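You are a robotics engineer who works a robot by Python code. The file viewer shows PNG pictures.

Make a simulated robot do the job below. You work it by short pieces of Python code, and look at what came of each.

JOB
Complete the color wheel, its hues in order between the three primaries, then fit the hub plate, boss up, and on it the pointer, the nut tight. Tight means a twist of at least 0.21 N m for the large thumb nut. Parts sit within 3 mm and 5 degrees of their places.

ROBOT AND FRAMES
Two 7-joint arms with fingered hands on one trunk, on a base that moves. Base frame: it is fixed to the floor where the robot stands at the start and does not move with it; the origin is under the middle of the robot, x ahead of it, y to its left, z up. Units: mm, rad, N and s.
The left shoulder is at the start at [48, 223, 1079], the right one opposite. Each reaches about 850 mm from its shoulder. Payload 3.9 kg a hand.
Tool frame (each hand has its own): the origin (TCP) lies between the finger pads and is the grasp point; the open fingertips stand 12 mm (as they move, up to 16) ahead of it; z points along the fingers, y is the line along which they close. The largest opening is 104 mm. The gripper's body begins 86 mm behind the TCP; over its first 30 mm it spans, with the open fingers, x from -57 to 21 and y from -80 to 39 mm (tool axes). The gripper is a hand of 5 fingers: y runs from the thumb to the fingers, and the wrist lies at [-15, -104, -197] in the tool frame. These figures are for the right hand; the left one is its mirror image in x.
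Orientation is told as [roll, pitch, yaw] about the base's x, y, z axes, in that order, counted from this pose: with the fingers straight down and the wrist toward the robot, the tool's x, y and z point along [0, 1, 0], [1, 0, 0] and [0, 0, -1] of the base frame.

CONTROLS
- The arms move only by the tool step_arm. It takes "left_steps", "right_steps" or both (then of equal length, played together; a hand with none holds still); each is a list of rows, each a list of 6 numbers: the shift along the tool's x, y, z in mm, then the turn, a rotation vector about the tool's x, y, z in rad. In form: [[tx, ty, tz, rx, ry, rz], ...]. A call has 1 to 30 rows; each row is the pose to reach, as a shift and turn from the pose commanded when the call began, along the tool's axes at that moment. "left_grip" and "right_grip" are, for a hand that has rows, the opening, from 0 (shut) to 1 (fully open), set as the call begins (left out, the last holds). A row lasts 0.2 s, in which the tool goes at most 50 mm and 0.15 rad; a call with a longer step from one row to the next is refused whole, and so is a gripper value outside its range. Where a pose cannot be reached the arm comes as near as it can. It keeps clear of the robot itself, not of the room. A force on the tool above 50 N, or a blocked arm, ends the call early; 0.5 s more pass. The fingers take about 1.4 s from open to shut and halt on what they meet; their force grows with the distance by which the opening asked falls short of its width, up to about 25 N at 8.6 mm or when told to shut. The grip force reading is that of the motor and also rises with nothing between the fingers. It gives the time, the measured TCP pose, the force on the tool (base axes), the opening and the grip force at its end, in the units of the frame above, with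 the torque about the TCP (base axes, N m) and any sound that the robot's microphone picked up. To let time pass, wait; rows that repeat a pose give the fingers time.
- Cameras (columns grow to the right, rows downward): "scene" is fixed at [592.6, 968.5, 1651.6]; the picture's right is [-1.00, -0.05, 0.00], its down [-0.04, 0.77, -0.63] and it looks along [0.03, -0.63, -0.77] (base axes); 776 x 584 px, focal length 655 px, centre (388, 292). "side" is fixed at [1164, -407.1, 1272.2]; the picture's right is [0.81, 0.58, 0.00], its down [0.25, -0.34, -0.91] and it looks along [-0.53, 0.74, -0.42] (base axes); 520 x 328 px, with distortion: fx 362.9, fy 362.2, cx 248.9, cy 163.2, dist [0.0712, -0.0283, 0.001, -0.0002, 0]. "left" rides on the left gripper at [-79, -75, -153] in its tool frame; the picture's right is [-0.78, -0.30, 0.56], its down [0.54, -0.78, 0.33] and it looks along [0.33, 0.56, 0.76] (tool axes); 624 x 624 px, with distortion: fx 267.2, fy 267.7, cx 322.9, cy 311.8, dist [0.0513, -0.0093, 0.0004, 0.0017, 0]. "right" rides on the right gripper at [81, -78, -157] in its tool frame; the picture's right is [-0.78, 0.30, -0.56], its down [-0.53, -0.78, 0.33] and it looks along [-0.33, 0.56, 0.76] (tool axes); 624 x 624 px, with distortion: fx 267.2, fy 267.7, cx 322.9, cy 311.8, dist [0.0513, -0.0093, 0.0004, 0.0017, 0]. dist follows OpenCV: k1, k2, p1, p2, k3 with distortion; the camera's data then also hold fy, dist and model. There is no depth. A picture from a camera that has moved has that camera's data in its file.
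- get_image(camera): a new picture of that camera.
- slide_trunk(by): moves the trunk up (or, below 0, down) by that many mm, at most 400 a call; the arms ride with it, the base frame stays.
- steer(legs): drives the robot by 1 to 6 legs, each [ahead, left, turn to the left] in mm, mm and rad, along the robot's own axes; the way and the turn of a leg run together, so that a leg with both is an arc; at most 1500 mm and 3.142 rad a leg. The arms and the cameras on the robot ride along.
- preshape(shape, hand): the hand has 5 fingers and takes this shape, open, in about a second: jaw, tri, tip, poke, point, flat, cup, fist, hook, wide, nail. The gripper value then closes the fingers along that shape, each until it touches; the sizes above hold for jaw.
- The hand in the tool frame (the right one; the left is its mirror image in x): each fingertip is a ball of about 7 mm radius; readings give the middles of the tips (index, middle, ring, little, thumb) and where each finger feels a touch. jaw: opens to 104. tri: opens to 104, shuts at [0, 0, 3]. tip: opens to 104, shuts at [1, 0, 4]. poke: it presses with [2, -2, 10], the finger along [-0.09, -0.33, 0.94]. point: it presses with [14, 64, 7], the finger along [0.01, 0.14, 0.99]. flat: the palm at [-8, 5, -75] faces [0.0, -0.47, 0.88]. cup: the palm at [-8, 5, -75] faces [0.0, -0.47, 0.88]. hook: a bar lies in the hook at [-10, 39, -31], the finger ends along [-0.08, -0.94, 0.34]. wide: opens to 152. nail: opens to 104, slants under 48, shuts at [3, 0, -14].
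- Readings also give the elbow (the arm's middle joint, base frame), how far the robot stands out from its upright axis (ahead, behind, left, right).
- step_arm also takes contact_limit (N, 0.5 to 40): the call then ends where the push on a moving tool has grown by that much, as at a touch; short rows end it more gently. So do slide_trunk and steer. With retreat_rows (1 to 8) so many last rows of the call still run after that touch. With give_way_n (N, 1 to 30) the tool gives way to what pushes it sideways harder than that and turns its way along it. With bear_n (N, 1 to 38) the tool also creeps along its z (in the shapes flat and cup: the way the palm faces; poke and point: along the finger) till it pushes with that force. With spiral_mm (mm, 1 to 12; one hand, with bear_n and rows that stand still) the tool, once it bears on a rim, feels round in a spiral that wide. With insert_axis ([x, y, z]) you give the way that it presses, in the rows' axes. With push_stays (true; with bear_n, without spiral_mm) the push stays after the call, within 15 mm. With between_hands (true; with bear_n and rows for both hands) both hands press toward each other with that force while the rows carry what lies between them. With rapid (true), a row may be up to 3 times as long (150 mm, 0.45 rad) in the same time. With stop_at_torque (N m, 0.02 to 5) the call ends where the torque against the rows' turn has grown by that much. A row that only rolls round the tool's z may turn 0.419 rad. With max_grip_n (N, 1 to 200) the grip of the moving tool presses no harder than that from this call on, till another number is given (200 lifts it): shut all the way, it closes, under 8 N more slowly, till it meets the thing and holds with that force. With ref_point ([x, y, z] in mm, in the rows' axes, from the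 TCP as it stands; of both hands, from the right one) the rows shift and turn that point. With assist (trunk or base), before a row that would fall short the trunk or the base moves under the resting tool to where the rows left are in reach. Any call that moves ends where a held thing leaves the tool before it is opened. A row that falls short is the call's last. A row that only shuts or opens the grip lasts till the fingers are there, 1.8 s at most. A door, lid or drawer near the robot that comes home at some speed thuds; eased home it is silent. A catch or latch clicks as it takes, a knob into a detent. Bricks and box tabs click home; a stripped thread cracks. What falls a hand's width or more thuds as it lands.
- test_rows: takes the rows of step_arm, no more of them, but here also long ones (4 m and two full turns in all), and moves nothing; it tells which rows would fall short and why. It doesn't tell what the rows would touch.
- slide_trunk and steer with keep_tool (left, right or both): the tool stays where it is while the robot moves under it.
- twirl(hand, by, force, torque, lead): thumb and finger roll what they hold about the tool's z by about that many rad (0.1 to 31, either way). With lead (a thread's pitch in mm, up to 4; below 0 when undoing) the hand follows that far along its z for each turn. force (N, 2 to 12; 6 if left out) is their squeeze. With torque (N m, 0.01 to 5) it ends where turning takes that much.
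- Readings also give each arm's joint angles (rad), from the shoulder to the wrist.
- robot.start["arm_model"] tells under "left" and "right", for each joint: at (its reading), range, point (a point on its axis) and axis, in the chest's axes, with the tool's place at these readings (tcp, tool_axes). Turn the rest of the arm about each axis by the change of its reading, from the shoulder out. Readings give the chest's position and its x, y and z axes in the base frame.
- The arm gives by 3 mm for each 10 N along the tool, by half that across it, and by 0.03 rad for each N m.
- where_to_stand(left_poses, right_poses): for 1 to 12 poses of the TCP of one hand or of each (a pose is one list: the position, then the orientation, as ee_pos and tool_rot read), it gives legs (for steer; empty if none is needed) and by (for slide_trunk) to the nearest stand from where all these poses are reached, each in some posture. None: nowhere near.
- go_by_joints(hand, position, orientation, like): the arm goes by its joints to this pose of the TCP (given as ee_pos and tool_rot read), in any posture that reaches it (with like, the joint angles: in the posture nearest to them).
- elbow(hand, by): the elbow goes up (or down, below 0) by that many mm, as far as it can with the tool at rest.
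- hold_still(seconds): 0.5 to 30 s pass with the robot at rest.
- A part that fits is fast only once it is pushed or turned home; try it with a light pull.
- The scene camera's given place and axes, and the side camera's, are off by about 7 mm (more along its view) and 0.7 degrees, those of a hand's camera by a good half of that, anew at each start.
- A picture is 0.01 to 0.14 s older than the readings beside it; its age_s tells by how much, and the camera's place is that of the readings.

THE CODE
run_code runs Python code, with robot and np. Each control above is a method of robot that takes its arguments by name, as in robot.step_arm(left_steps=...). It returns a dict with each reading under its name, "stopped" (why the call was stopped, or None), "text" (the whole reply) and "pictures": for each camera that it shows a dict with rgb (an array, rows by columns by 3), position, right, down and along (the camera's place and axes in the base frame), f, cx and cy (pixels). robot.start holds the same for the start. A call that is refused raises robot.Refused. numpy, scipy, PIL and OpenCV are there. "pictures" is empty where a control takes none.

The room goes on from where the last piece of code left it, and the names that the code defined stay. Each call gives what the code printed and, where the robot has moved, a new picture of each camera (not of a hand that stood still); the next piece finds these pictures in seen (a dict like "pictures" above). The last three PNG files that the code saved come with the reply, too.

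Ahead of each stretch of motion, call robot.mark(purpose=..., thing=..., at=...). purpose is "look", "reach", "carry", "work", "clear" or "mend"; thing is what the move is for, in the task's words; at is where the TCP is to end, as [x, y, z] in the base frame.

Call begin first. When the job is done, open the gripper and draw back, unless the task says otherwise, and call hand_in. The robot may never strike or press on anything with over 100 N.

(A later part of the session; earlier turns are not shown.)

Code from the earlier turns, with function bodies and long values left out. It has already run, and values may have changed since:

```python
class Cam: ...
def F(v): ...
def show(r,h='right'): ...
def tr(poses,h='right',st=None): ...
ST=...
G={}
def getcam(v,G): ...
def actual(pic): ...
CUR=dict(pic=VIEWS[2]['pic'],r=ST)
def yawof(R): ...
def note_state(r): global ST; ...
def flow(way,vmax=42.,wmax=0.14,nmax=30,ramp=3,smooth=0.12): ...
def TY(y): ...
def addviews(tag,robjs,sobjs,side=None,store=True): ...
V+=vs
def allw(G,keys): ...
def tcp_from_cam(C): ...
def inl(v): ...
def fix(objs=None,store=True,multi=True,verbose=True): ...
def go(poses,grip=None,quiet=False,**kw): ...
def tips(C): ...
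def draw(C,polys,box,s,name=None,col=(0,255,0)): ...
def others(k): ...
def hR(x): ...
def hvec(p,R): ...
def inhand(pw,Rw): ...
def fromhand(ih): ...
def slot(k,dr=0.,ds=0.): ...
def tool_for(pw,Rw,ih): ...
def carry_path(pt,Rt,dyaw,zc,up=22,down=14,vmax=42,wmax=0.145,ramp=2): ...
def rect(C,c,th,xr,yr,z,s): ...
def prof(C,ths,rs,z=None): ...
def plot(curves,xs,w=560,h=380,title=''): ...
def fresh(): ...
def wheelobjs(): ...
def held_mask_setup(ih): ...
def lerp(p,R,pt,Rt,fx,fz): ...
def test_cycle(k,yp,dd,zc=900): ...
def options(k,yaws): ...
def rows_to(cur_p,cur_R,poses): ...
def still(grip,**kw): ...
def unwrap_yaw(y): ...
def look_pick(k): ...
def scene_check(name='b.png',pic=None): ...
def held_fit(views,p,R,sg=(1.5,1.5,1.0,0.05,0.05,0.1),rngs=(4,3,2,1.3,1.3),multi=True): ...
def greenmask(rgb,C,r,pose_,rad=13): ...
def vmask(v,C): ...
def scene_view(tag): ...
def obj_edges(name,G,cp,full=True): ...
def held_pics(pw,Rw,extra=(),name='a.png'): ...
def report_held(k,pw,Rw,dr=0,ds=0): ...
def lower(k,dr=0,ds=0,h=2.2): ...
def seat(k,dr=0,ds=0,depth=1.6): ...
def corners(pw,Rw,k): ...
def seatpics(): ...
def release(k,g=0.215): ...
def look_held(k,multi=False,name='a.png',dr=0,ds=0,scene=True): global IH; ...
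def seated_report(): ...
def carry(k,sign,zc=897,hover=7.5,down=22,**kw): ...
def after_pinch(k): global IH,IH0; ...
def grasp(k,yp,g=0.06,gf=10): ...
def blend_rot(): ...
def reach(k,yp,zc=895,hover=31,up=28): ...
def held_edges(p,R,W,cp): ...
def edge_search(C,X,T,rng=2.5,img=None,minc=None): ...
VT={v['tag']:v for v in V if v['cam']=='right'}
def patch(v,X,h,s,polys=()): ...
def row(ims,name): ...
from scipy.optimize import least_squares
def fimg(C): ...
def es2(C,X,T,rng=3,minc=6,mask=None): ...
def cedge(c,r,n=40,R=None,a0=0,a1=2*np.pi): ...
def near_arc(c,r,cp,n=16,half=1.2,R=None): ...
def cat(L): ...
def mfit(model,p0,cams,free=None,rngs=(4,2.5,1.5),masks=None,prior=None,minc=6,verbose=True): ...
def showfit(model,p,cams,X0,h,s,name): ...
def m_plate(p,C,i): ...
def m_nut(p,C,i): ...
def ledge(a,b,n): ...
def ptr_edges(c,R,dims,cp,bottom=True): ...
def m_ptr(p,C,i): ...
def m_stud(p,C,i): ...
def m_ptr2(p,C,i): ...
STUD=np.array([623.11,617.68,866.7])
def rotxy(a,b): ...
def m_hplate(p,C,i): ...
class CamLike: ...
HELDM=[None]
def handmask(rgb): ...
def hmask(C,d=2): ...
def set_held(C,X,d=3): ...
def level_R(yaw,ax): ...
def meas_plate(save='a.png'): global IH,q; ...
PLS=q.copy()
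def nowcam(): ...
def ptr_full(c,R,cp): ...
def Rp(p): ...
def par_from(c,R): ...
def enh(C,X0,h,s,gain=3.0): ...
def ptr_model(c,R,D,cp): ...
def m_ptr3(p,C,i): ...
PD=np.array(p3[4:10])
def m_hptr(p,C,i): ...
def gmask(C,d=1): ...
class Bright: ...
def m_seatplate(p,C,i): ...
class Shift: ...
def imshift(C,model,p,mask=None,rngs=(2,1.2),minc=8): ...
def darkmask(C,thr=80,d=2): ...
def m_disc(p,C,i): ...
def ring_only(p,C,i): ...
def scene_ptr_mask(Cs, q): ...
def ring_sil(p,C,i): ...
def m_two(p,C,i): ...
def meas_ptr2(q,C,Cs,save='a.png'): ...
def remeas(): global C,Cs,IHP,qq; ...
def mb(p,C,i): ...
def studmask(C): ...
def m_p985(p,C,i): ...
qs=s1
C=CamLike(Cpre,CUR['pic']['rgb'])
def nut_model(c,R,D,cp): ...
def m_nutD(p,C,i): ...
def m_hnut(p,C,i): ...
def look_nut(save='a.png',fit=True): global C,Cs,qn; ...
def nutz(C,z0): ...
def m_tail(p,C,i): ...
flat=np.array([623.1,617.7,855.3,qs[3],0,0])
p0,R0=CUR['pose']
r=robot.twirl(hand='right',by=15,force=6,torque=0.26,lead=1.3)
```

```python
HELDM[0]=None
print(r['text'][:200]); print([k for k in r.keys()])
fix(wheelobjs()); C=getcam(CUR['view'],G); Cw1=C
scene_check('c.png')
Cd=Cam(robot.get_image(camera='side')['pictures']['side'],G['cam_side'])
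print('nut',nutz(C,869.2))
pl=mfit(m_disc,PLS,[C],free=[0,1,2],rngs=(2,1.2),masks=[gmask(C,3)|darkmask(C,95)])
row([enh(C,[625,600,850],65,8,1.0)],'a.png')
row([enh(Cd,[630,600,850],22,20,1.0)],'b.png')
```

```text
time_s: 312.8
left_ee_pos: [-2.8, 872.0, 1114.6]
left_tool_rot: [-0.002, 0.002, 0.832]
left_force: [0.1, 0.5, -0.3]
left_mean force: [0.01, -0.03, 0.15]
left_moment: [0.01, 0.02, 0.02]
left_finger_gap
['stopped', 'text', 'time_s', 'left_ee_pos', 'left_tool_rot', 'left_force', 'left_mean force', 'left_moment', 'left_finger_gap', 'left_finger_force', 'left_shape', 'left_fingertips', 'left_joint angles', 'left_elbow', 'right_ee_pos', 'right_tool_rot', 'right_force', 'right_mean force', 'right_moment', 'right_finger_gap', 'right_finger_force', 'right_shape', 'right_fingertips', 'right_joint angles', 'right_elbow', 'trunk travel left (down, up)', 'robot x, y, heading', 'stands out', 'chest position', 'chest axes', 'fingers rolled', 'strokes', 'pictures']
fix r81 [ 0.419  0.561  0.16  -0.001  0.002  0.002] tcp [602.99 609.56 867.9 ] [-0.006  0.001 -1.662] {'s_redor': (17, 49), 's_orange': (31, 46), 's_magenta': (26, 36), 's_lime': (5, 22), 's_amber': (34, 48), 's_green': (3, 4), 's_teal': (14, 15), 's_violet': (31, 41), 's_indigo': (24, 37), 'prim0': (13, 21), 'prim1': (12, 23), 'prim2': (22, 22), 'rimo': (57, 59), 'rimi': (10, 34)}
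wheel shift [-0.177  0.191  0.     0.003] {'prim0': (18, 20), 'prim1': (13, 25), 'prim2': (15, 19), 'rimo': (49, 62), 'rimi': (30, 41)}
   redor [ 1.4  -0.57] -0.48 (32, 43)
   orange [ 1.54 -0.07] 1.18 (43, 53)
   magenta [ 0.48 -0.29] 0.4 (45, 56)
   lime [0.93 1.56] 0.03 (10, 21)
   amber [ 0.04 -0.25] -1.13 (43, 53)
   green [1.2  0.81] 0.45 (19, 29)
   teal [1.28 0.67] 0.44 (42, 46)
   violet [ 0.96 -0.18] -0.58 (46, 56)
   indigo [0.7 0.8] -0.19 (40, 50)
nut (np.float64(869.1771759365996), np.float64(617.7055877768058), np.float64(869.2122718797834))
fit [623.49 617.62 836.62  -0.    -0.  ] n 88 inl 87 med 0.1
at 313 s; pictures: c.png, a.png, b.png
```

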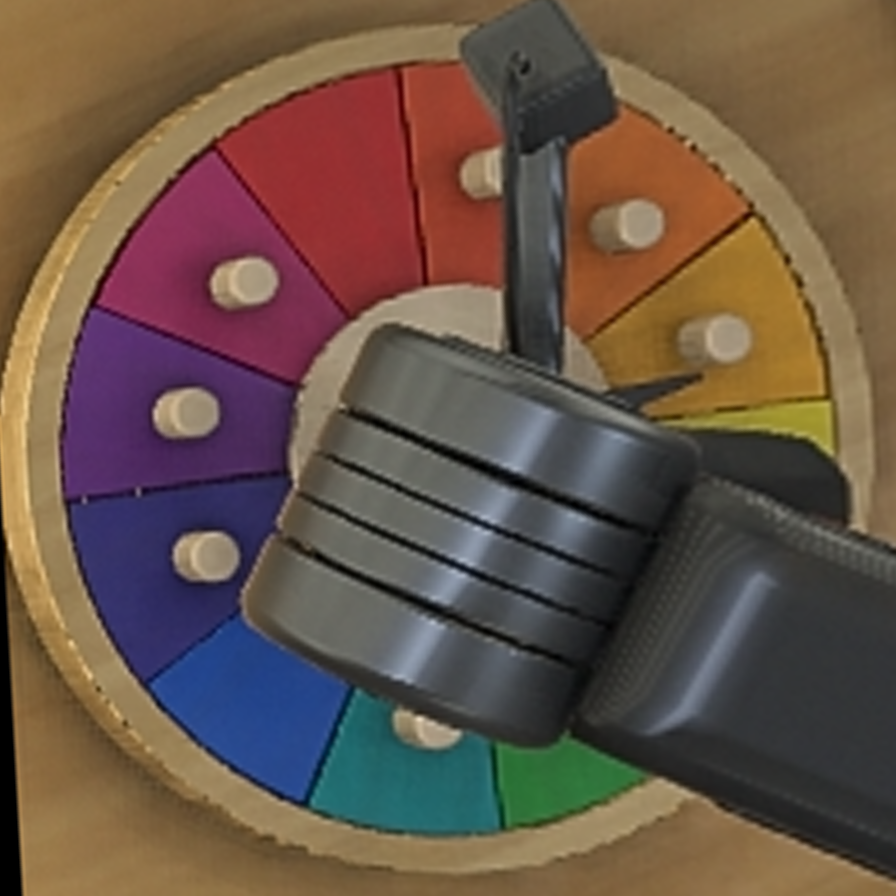

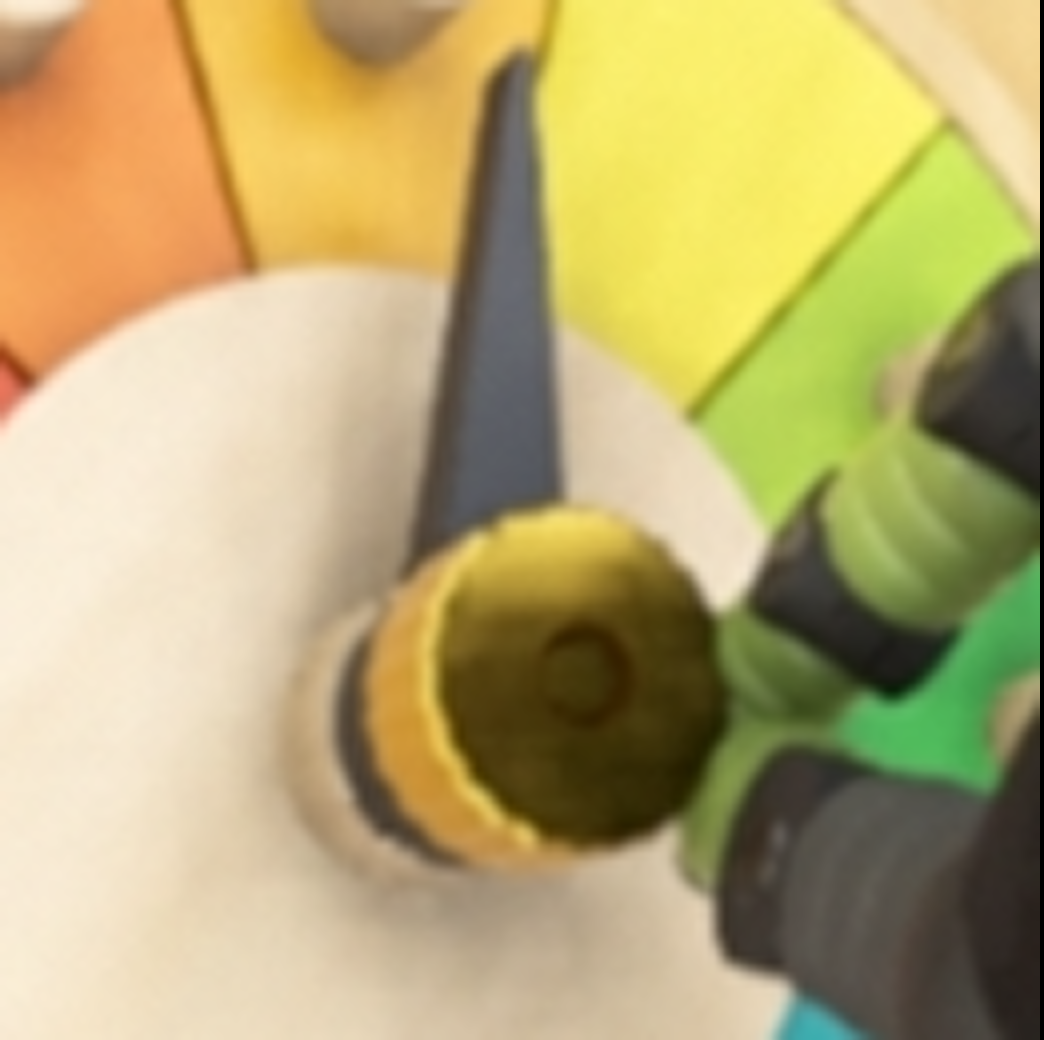

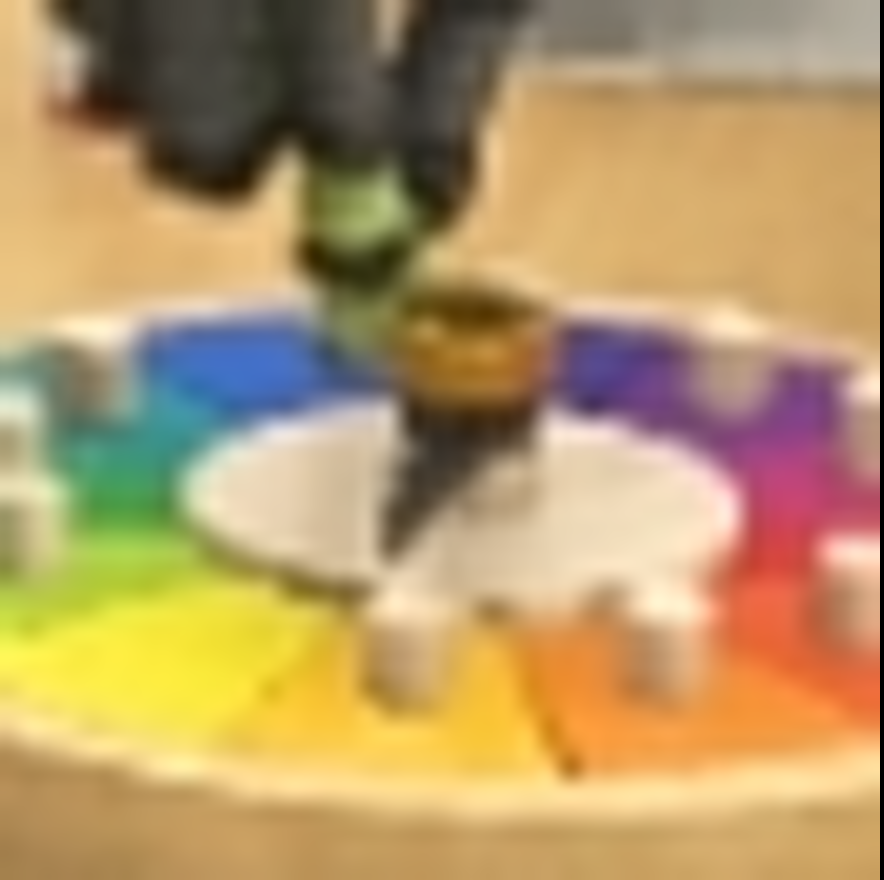

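```python
scp=robot.get_image(camera='scene')['pictures']['scene']; Cs=Cam(scp,G['cam_scene'])
def croppt(C,X0,h,s,px):
    u=C.proj(np.array([X0],float))[0]; H,W=C.rgb.shape[:2]
    x0=int(np.clip(u[0]-h,0,W-2*h)); y0=int(np.clip(u[1]-h,0,H-2*h))
    return np.array([x0+(px[0]+0.5)/s-0.5,y0+(px[1]+0.5)/s-0.5])
uh=croppt(C,[625,600,850],65,8,(524,49))
def hitz(C,u,z):
    s=least_squares(lambda e:C.proj(np.array([[e[0],e[1],z]]))[0]-u,[630,580]); return s.x
for z in (846,850,853,855.5,857):
    e=hitz(C,uh,z); print(z,np.round(e,1),'r',round(np.linalg.norm(e-STUD[:2]),1),'scene px',np.round(Cs.proj(np.array([[e[0],e[1],z]]))[0],1))
def m_tipline(p,C_,i):
    X=np.array([[*hitz(C,uh,z),z] for z in (846,850,855.5,860)]); return X,X*0
row(showfit(m_tipline,None,[Cs],[640,560,852],14,32,None)+showfit(m_tipline,None,[Cd],[640,560,852],14,32,None),'a.png')
# tail edges in the hand view
def m_tail2(p,C_,i):
    c=np.array(p[:3]); R=Rp(p); w0,w1,th,L=p[6:10]
    f=lambda x: w0+(w1-w0)*(x-10)/(L-10)
    sg=np.sign((R.T@(C_.pos-c))[1])
    X,T=cat([ledge((24,-sg*f(24),0),(L-2,-sg*f(L-2),0),16),ledge((22,sg*f(22),0),(L-2,sg*f(L-2),0),16),ledge((18,sg*f(18),-th),(L-2,sg*f(L-2),-th),16)])
    return X@R.T+c,T@R.T
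e=hitz(C,uh,855.5); a0=np.arctan2(e[1]-STUD[1],e[0]-STUD[0])
qt=mfit(m_tail2,[623.1,617.7,855.5,a0,0,0,6.3,1.0,8,63],[C],free=[3,6,7,8],rngs=(2,1.2,1),minc=4)
row(showfit(m_tail2,qt,[C],[625,600,850],65,8,None),'b.png')
```

```text
846 [640. 551.] r 68.8 scene px [375.  429.4]
850 [641.1 553.9] r 66.2 scene px [374.  429.9]
853 [642.  556.1] r 64.4 scene px [373.2 430.3]
855.5 [642.7 557.9] r 62.9 scene px [372.6 430.6]
857 [643.1 559. ] r 62.0 scene px [372.2 430.8]
fit [623.1  617.7  855.5   -1.25   0.     0.     7.03   0.65   6.81  63.  ] n 47 inl 42 med 0.18
at 313 s; pictures: a.png, b.png
```

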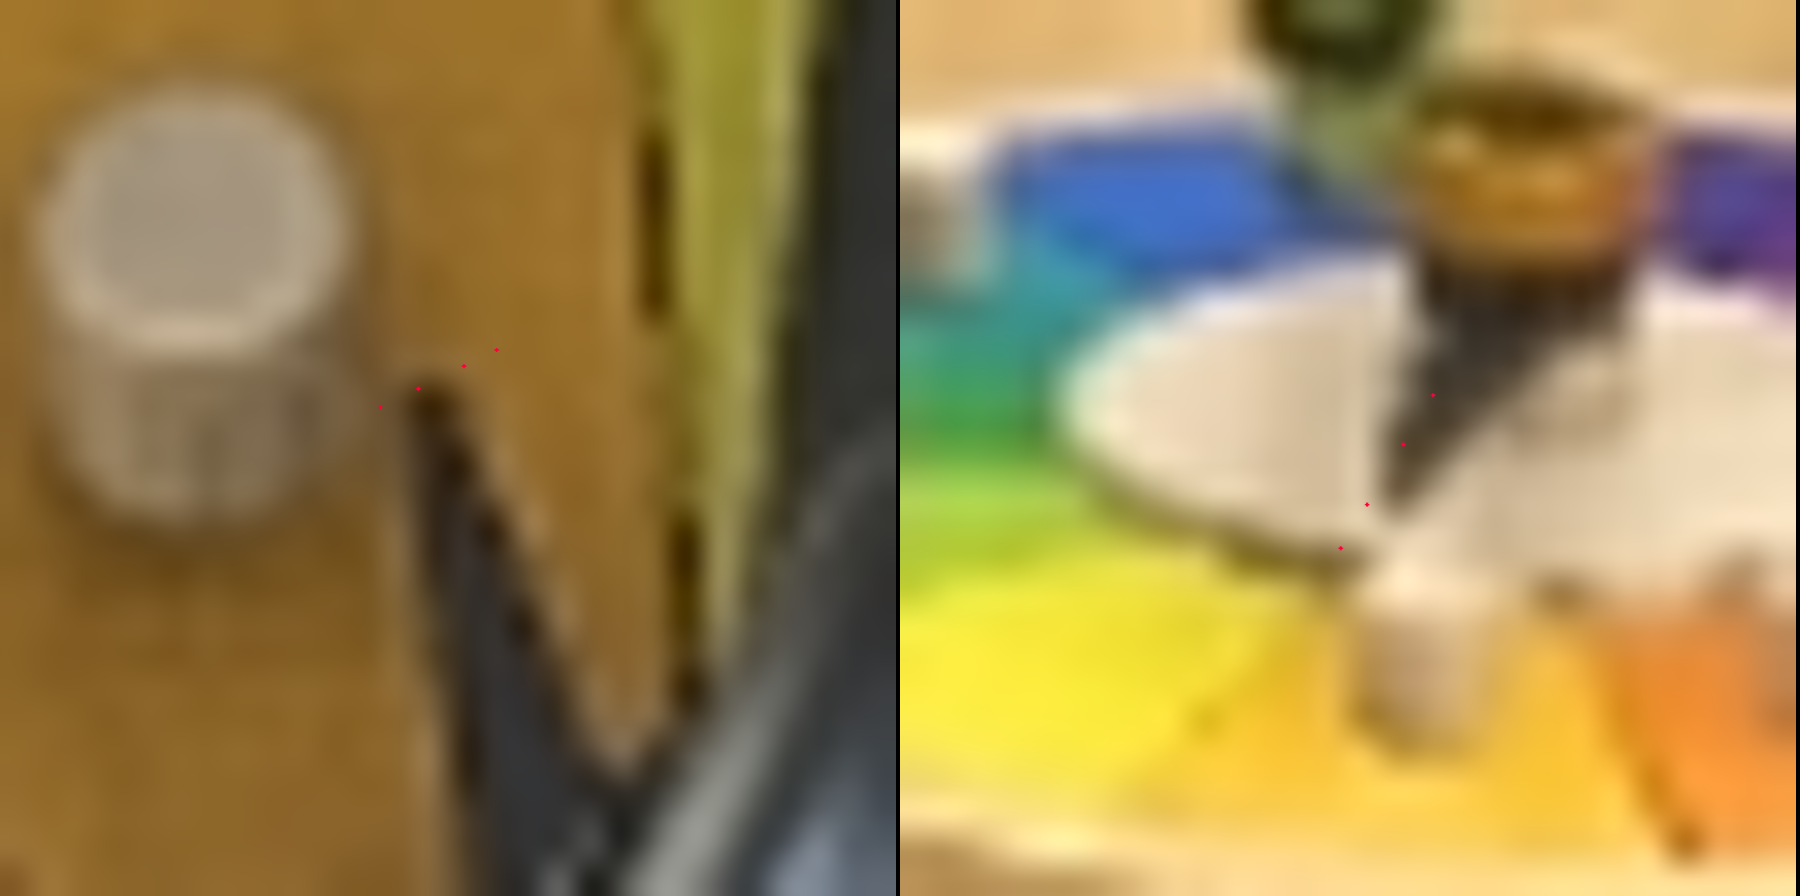

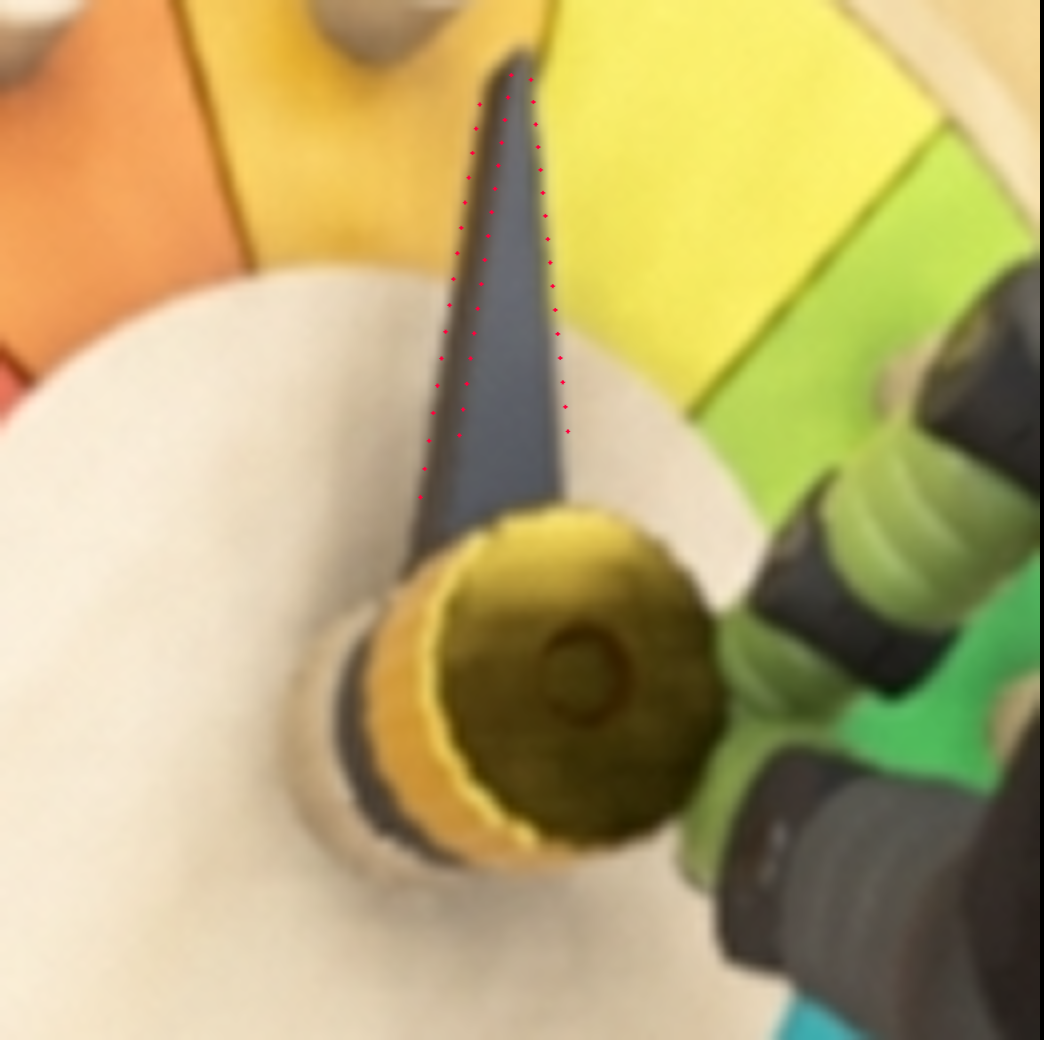

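```python
blend_rot(); p0,R0=CUR['pose']
yw=np.radians(45); Rt=TY(yw); y0=yawof(R0)
pt=np.array([STUD[0],STUD[1],893.])
P=[]
N=18
for i in range(1,N+1):
    s=i/N
    fz=min(1,i/5); fz=fz*fz*(3-2*fz)
    fx=np.clip((i-3)/10,0,1); fx=fx*fx*(3-2*fx)
    fr=np.clip((i-0.5)/(N-0.5),0,1)
    back=-R0[:,0]*3*(1-fx)*min(1,i/1.0)
    p=np.r_[p0[:2]+(pt[:2]-p0[:2])*fx+back[:2],p0[2]+(pt[2]-p0[2])*fz]
    P.append((p,TY(y0+(yw-y0)*fr)))
print([round(np.degrees(yawof(R))) for p,R in P])
t=tr(P+[(pt-[0,0,26],Rt),(pt-[0,0,26],TY(np.radians(0)))]); print(t)
if 'every row is in reach' in str(t):
    robot.mark(purpose='mend',thing='thumb nut',at=F(pt))
    r=go(P,grip=0.9,max_grip_n=200)
    r=robot.preshape(shape='tri',hand='right'); note_state(r); show(r)
    print(ST['right_fingertips'])
    fix(wheelobjs()); C=getcam(CUR['view'],G)
    print('nut',nutz(C,869.2))
```

```text
[-91, -83, -75, -67, -59, -51, -43, -35, -27, -19, -11, -3, 5, 13, 21, 29, 37, 45]
every row is in reach
stopped: None | t 317.0 pos [621.3, 617.8, 894.8] rot [0.001, -0.007, 0.788] F [0.7, -0.3, -0.1] M [0.04, -0.01, -0.03] gap 94.2 ff 0.0
   q [2.129, 0.635, -2.149, 1.67, 1.244, -0.925, 1.246] elbow [579.9, 237.3, 1184.2] chest [82.2, 298.5, 1083.9]
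   >> right joints allow a turn about the tool's z of: [2.094, -2.094]
stopped: None | t 317.9 pos [621.5, 618.0, 893.7] rot [0.0, -0.003, 0.787] F [-0.2, -0.9, -0.1] M [0.0, -0.03, 0.01] gap 102.6 ff 0.1
   q [2.128, 0.637, -2.149, 1.67, 1.243, -0.925, 1.244] elbow [582.1, 240.6, 1183.9] chest [82.3, 298.7, 1083.9]
[[9.4, 57.5, 2.7], [-9.9, 56.3, 2.9], [-24.6, -6.7, -56.2], [-37.0, -8.4, -61.7], [0.2, -58.3, 2.2]]
fix r82 [ 0.376 -0.122  1.052 -0.002 -0.003 -0.001] tcp [622.49 617.49 893.74] [ 0.002 -0.001  0.788] {'s_redor': (13, 25), 's_orange': (3, 4), 's_magenta': (31, 35), 's_lime': (14, 34), 's_amber': (17, 18), 's_green': (29, 35), 's_teal': (30, 41), 's_violet': (38, 47), 's_indigo': (32, 45), 'prim0': (7, 11), 'prim1': (8, 19), 'prim2': (24, 24), 'rimo': (41, 52), 'rimi': (24, 36)}
nut (np.float64(870.3523168135117), np.float64(617.6578324014461), np.float64(870.3548752775977))
at 318 s; pictures: scene, right, side
```

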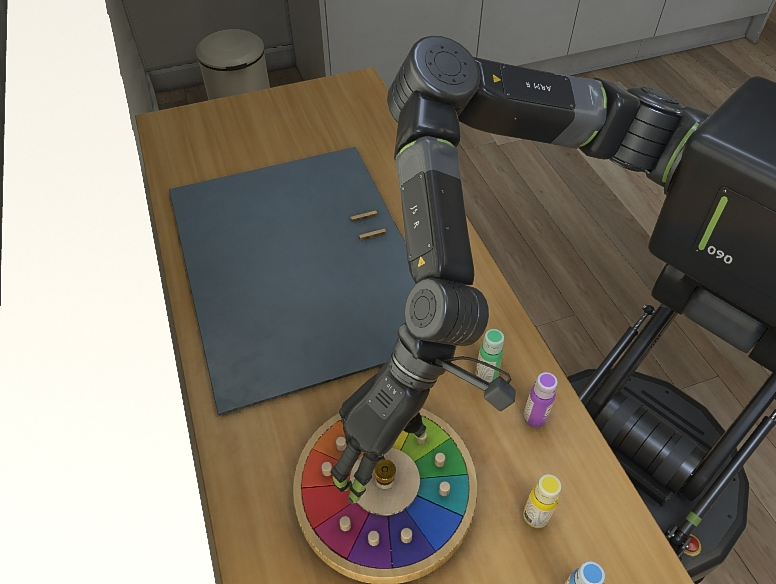

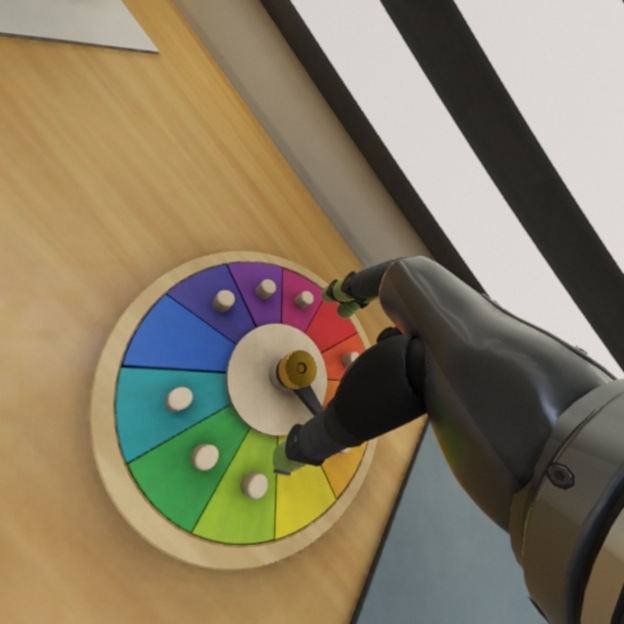

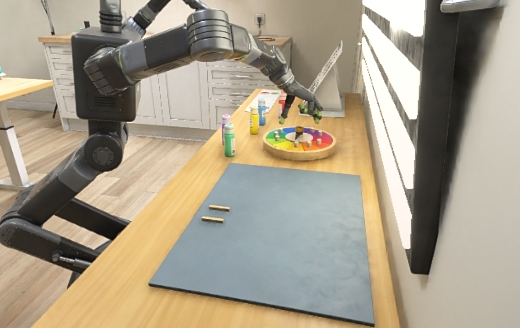

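```python
VT.update({v['tag']:v for v in V if v.get('tag')})
print([v['tag'] for v in V[-7:]])
PLS[:3]=[623.35,617.5,836.5]
ims=[]; SS={}
for k,z0 in (('r77',875),('r78',872.9),('r79',869.8),('r81',869.2),('r82',869.5)):
    Ck=getcam(VT[k],G); d,n=imshift(Ck,m_disc,PLS,mask=gmask(Ck,3)|darkmask(Ck,70)); S=Shift(Ck,d); SS[k]=S
    print(k,np.round(d,2),n,np.round(nutz(S,z0),2))
    if k in('r79','r81','r82'): ims.append(enh(Ck,[623.1,617.7,862],32,10,1.8 if k!='r81' else 1.2))
row(ims,'a.png')
q2=mfit(m_hnut,[623.1,617.7,869.5,0,0],[SS['r81'],SS['r82']],free=[0,1,2],rngs=(2,1.2,1),minc=3,masks=[gmask(SS['r81']),gmask(SS['r82'])])
```

```text
['r76', 'r77', 'r78', 'r79', 'r80', 'r81', 'r82']
r77 [0.42 0.01] 89 [874.51 617.64 874.51]
r78 [ 0.13 -0.05] 91 [872.71 617.61 872.72]
r79 [0.36 0.05] 93 [869.45 617.59 869.46]
r81 [-0.22  0.1 ] 88 [869.5  617.68 869.5 ]
r82 [ 0.3  -0.14] 101 [869.87 617.62 869.89]
fit [623.22 617.71 869.68   0.     0.  ] n 135 inl 110 med 0.2
at 318 s; pictures: a.png
```

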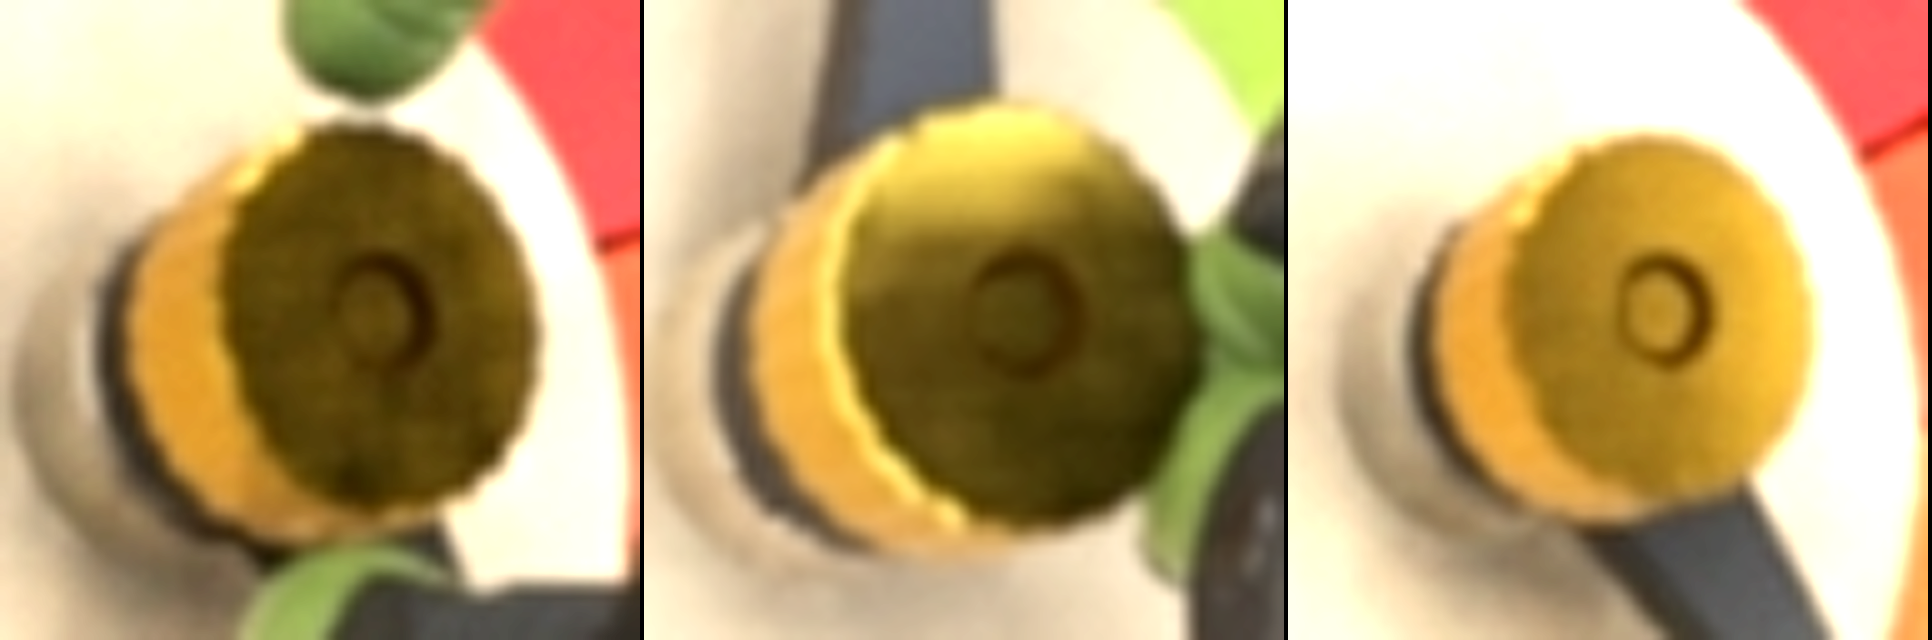

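```python
p0,R0=CUR['pose']
pg=np.array([623.15,617.7,867.6])-Rt@np.array([0.2,0.0,0])
robot.mark(purpose='mend',thing='thumb nut',at=F(pg))
r=go(lerp(p0,R0,pg,Rt,[0.4,0.8,1,1,1,1,1],[0.1,0.25,0.43,0.61,0.78,0.91,1]),grip=0.38,contact_limit=3)
print(ST['right_fingertips'],ST.get('right_touch'))
fix(wheelobjs()); C=getcam(CUR['view'],G); p0,R0=CUR['pose']
nh=R0.T@(np.array([623.15,617.7,869.5])-p0); print('nut top in hand',nh)
row([enh(C,[623.1,617.7,862],55,8,1.3)],'b.png')
```

```text
stopped: None | t 319.6 pos [623.1, 617.5, 867.8] rot [0.0, -0.003, 0.787] F [0.5, -0.8, 0.4] M [0.0, -0.01, -0.01] gap 39.0 ff 0.0
   q [2.073, 0.634, -2.155, 1.669, 1.176, -0.899, 1.29] elbow [586.4, 248.3, 1169.0] chest [82.4, 298.7, 1083.9]
   >> right joints allow a turn about the tool's z of: [2.094, -2.094]
[[8.7, 25.1, 4.0], [-9.4, 27.0, 3.8], [-24.6, -7.1, -54.7], [-35.4, -7.6, -62.5], [-0.5, -27.9, 3.0]] None
fix r83 [ 0.031 -0.236 -0.383 -0.     0.     0.   ] tcp [622.52 617.52 866.96] [-0.001 -0.005  0.787] {'s_redor': (4, 5), 's_orange': (3, 3), 's_magenta': (30, 34), 's_lime': (18, 29), 's_amber': (20, 31), 's_green': (25, 40), 's_teal': (40, 43), 's_violet': (37, 44), 's_indigo': (30, 45), 'prim0': (10, 21), 'prim2': (19, 23), 'rimo': (45, 53), 'rimi': (19, 35)}
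nut top in hand [-0.325  0.588 -2.54 ]
at 320 s; pictures: scene, right, side, b.png
```

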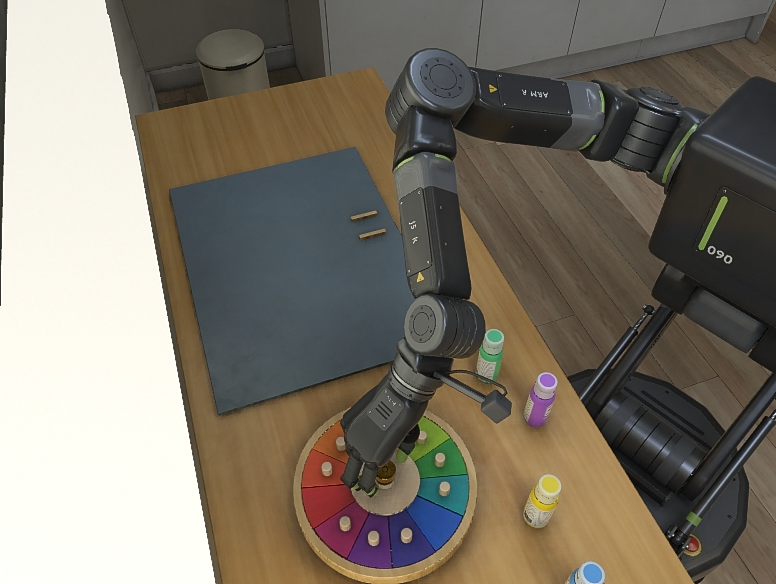

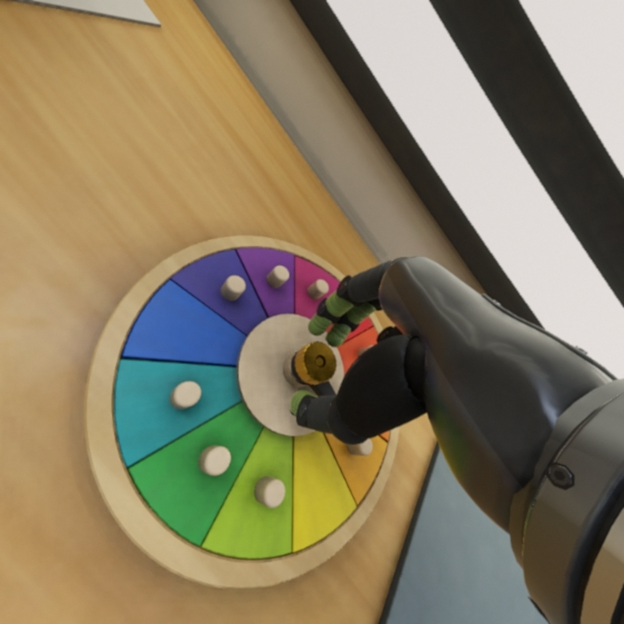

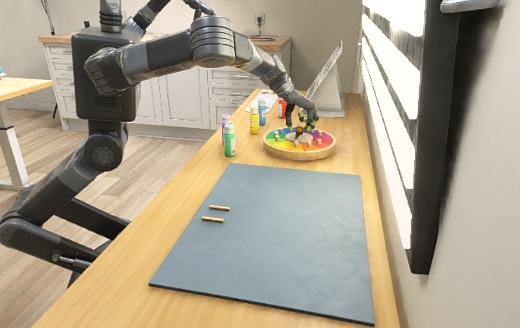

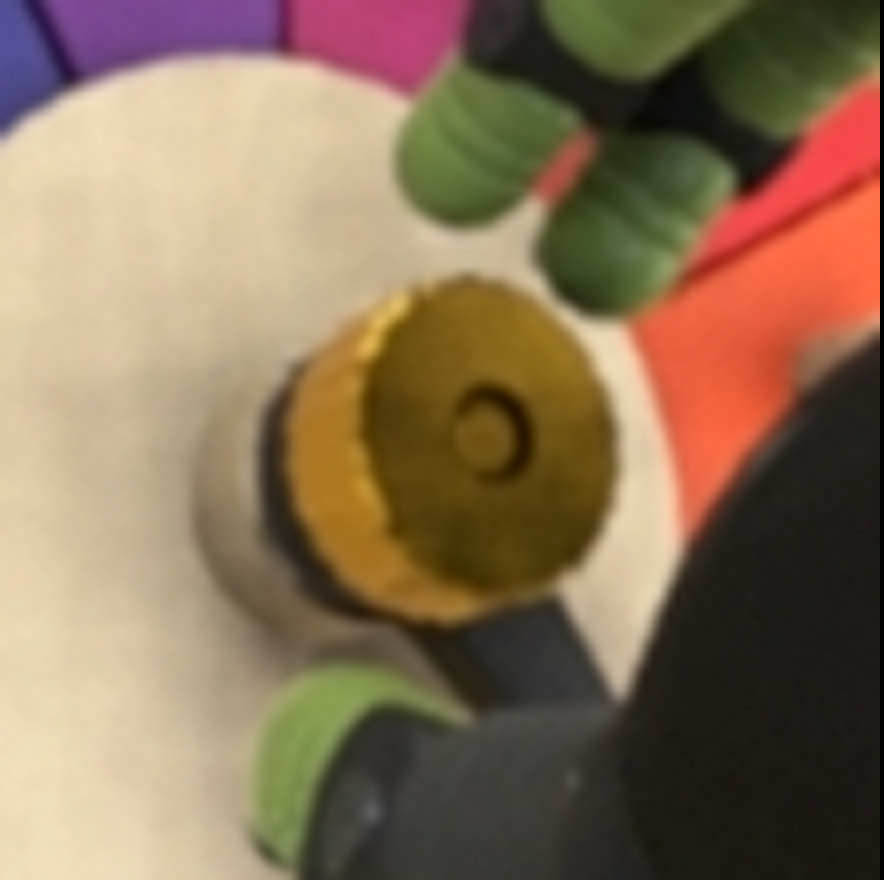

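```python
robot.mark(purpose='work',thing='thumb nut',at=F(p0))
r=still(0.0,max_grip_n=20); show(r)
print(ST['right_fingertips'])
Cg=CamLike(C,CUR['pic']['rgb'])
tc=ST.get('right_touch'); ok=tc is not None and tc[0] is not None and tc[1] is not None and tc[4] is not None and np.linalg.norm(ST['right_force'])<8
print('ok',ok)
if ok:
    r=robot.step_arm(right_steps=[[0,0,0,0,0,0.025*i] for i in range(1,25)],stop_at_torque=0.25,ref_point=[float(nh[0]),float(nh[1]),3.0]); note_state(r); show(r)
    print(ST['right_fingertips'])
fix(wheelobjs()); C=getcam(CUR['view'],G)
row([enh(Cg,[623.1,617.7,862],55,8,1.3),enh(C,[623.1,617.7,862],55,8,1.3)],'a.png')
```

```text
stopped: None | t 321.1 pos [623.2, 617.5, 867.3] rot [0.0, -0.006, 0.789] F [-2.3, -1.1, -0.9] M [-0.03, 0.0, 0.0] gap 18.4 ff 19.7
   q [2.072, 0.634, -2.155, 1.667, 1.178, -0.897, 1.288] elbow [586.4, 248.3, 1169.0] chest [82.1, 298.6, 1083.9]
   >> left_mean force: [-0.08, 0.01, -0.01]
   >> right_mean force: [-0.28, 0.07, 0.09]
   >> right_touch: [[7.1, 11.4, 4.1], [-7.5, 12.5, 2.9], -, -, [-0.1, -13.1, 2.6]]
   >> right joints allow a turn about the tool's z of: [2.094, -2.094]
[[9.4, 16.0, 4.5], [-9.7, 15.7, 3.1], [-24.7, -7.4, -60.5], [-36.3, -7.9, -66.2], [-0.6, -17.7, 3.1]]
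ok True
stopped: stopped in row 16 (right hand): the torque grew by the amount asked; the commanded pose is now the measured one | t 327.9 pos [623.3, 617.8, 867.5] rot [-0.002, 0.001, 0.451] F [-0.3, 1.6, 0.3] M [-0.01, -0.01, 0.24] gap 17.5 ff 19.6
   q [2.058, 0.538, -2.145, 1.63, 1.171, -1.121, 1.623] elbow [573.9, 277.4, 1174.2] chest [84.5, 298.4, 1086.0]
   >> right_touch: [[5.8, 12.7, 3.8], [-7.3, 12.5, 4.1], -, -, [1.2, -12.4, 3.2]]
   >> right joints allow a turn about the tool's z of: [1.745, -2.443]
   >> stopped in row 16 (right hand): the torque grew by the amount asked; the commanded pose is now the measured one
[[8.3, 16.3, 3.7], [-8.9, 15.9, 3.8], [-24.9, -3.9, -65.7], [-36.6, -4.9, -70.6], [-0.6, -17.7, 3.1]]
fix r84 [ 0.742 -1.68   0.773 -0.007  0.002 -0.001] tcp [622.59 617.91 867.42] [-0.005  0.005  0.446] {'s_redor': (3, 3), 's_orange': (2, 3), 's_magenta': (38, 43), 's_lime': (14, 46), 's_amber': (1, 9), 's_green': (32, 44), 's_teal': (27, 42), 's_violet': (41, 46), 's_indigo': (30, 47), 'prim0': (5, 16), 'prim1': (2, 11), 'prim2': (24, 24), 'rimo': (25, 44), 'rimi': (23, 34)}
at 328 s; pictures: scene, right, side, a.png
```

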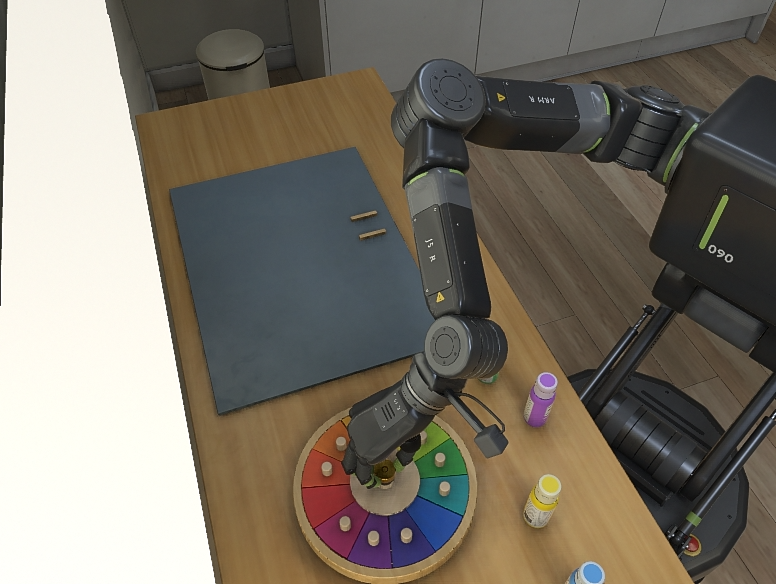

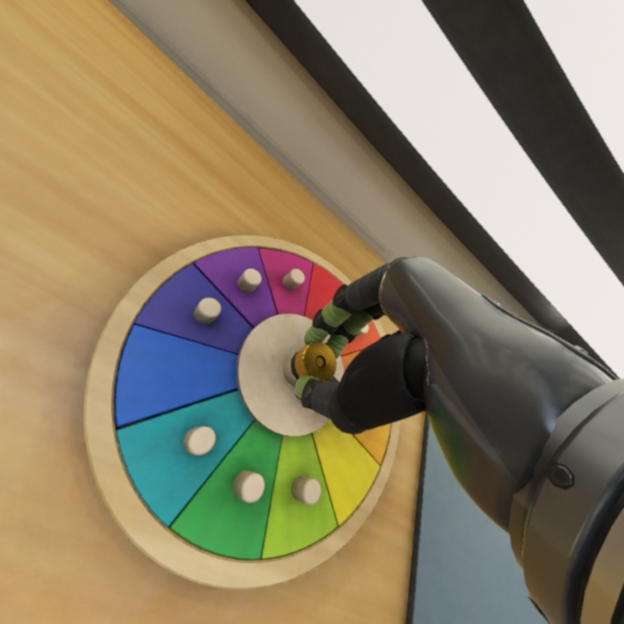

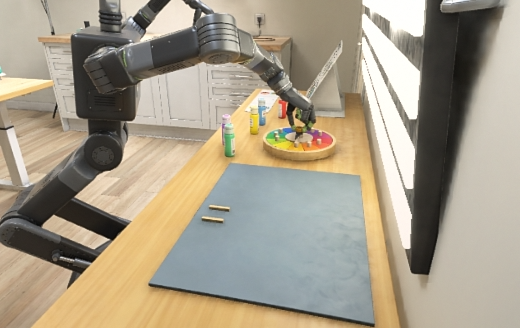

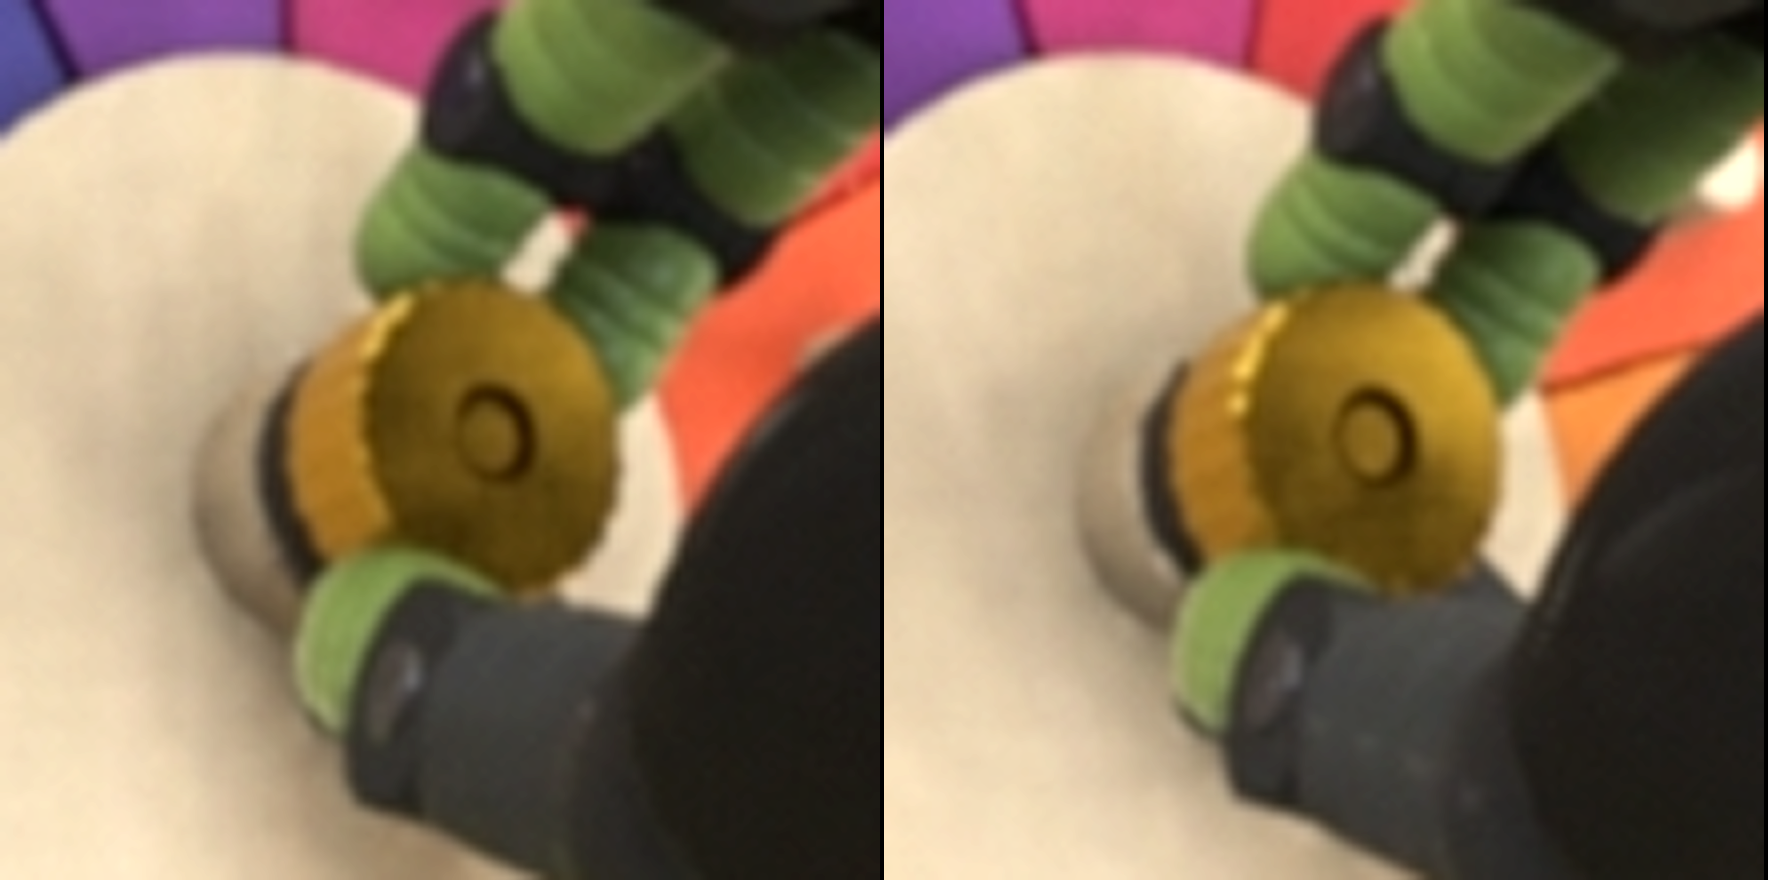

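```python
ms=[]
for i in range(4):
    g=robot.get_image(camera='side')
    ms.append(g.get('right_moment'))
print(ms, [k for k in g.keys()][:30])
print(r['text'][-420:])
```

```text
[None, None, None, None] ['stopped', 'text', 'taken', 'pictures']
ow a turn about the tool's z of: [1.745, -2.443]
trunk travel left (down, up): [-203.0, 189.0]
robot x, y, heading: [78.0, 291.9, 0.834]
stands out: [658.0, 414.0, 615.0, 454.0]
chest position: [84.5, 298.4, 1086.0]
chest axes: [[0.6668, 0.734, -0.1289], [-0.7403, 0.6723, -0.0012], [0.0858, 0.0962, 0.9917]]
stopped in row 16 (right hand): the torque grew by the amount asked; the commanded pose is now the measured one
at 328 s; pictures: none, as the robot has not moved
```

```python
p0,R0=CUR['pose']
robot.mark(purpose='work',thing='thumb nut',at=F(p0))
r=robot.step_arm(right_steps=[[0,0,0,0,0,0.02*i] for i in range(1,8)],stop_at_torque=0.06,ref_point=[float(nh[0]),float(nh[1]),3.0]); note_state(r); show(r)
print(ST['right_fingertips'],[k for k in r if 'sound' in k or 'heard' in k])
fix(wheelobjs()); C=getcam(CUR['view'],G)
row([enh(C,[623.1,617.7,862],55,8,1.3)],'b.png')
```

```text
stopped: stopped in row 4 (right hand): the torque grew by the amount asked; the commanded pose is now the measured one | t 329.4 pos [622.5, 617.8, 867.3] rot [0.002, -0.001, 0.39] F [-0.2, -0.6, -0.9] M [0.0, 0.0, 0.28] gap 17.6 ff 19.7
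   q [2.053, 0.522, -2.14, 1.62, 1.176, -1.159, 1.674] elbow [573.7, 284.0, 1173.6] chest [84.5, 298.5, 1085.9]
   >> right_touch: [[5.6, 11.6, 4.2], [-7.6, 11.4, 4.3], -, -, [1.3, -13.7, 3.3]]
   >> right joints allow a turn about the tool's z of: [1.745, -2.618]
   >> stopped in row 4 (right hand): the torque grew by the amount asked; the commanded pose is now the measured one
[[8.3, 16.3, 3.7], [-8.9, 15.9, 3.8], [-24.9, -3.9, -65.7], [-36.6, -4.9, -70.6], [-0.6, -17.7, 3.1]] []
fix r85 [0.435 0.497 0.478 0.    0.002 0.   ] tcp [622.62 618.3  866.62] [ 0.001 -0.001  0.39 ] {'s_redor': (0, 3), 's_orange': (3, 4), 's_magenta': (36, 44), 's_lime': (25, 38), 's_amber': (5, 8), 's_green': (17, 39), 's_teal': (40, 44), 's_violet': (39, 45), 's_indigo': (29, 47), 'prim0': (9, 15), 'prim1': (0, 11), 'prim2': (23, 24), 'rimo': (53, 56), 'rimi': (22, 31)}
at 329 s; pictures: scene, right, side, b.png
```

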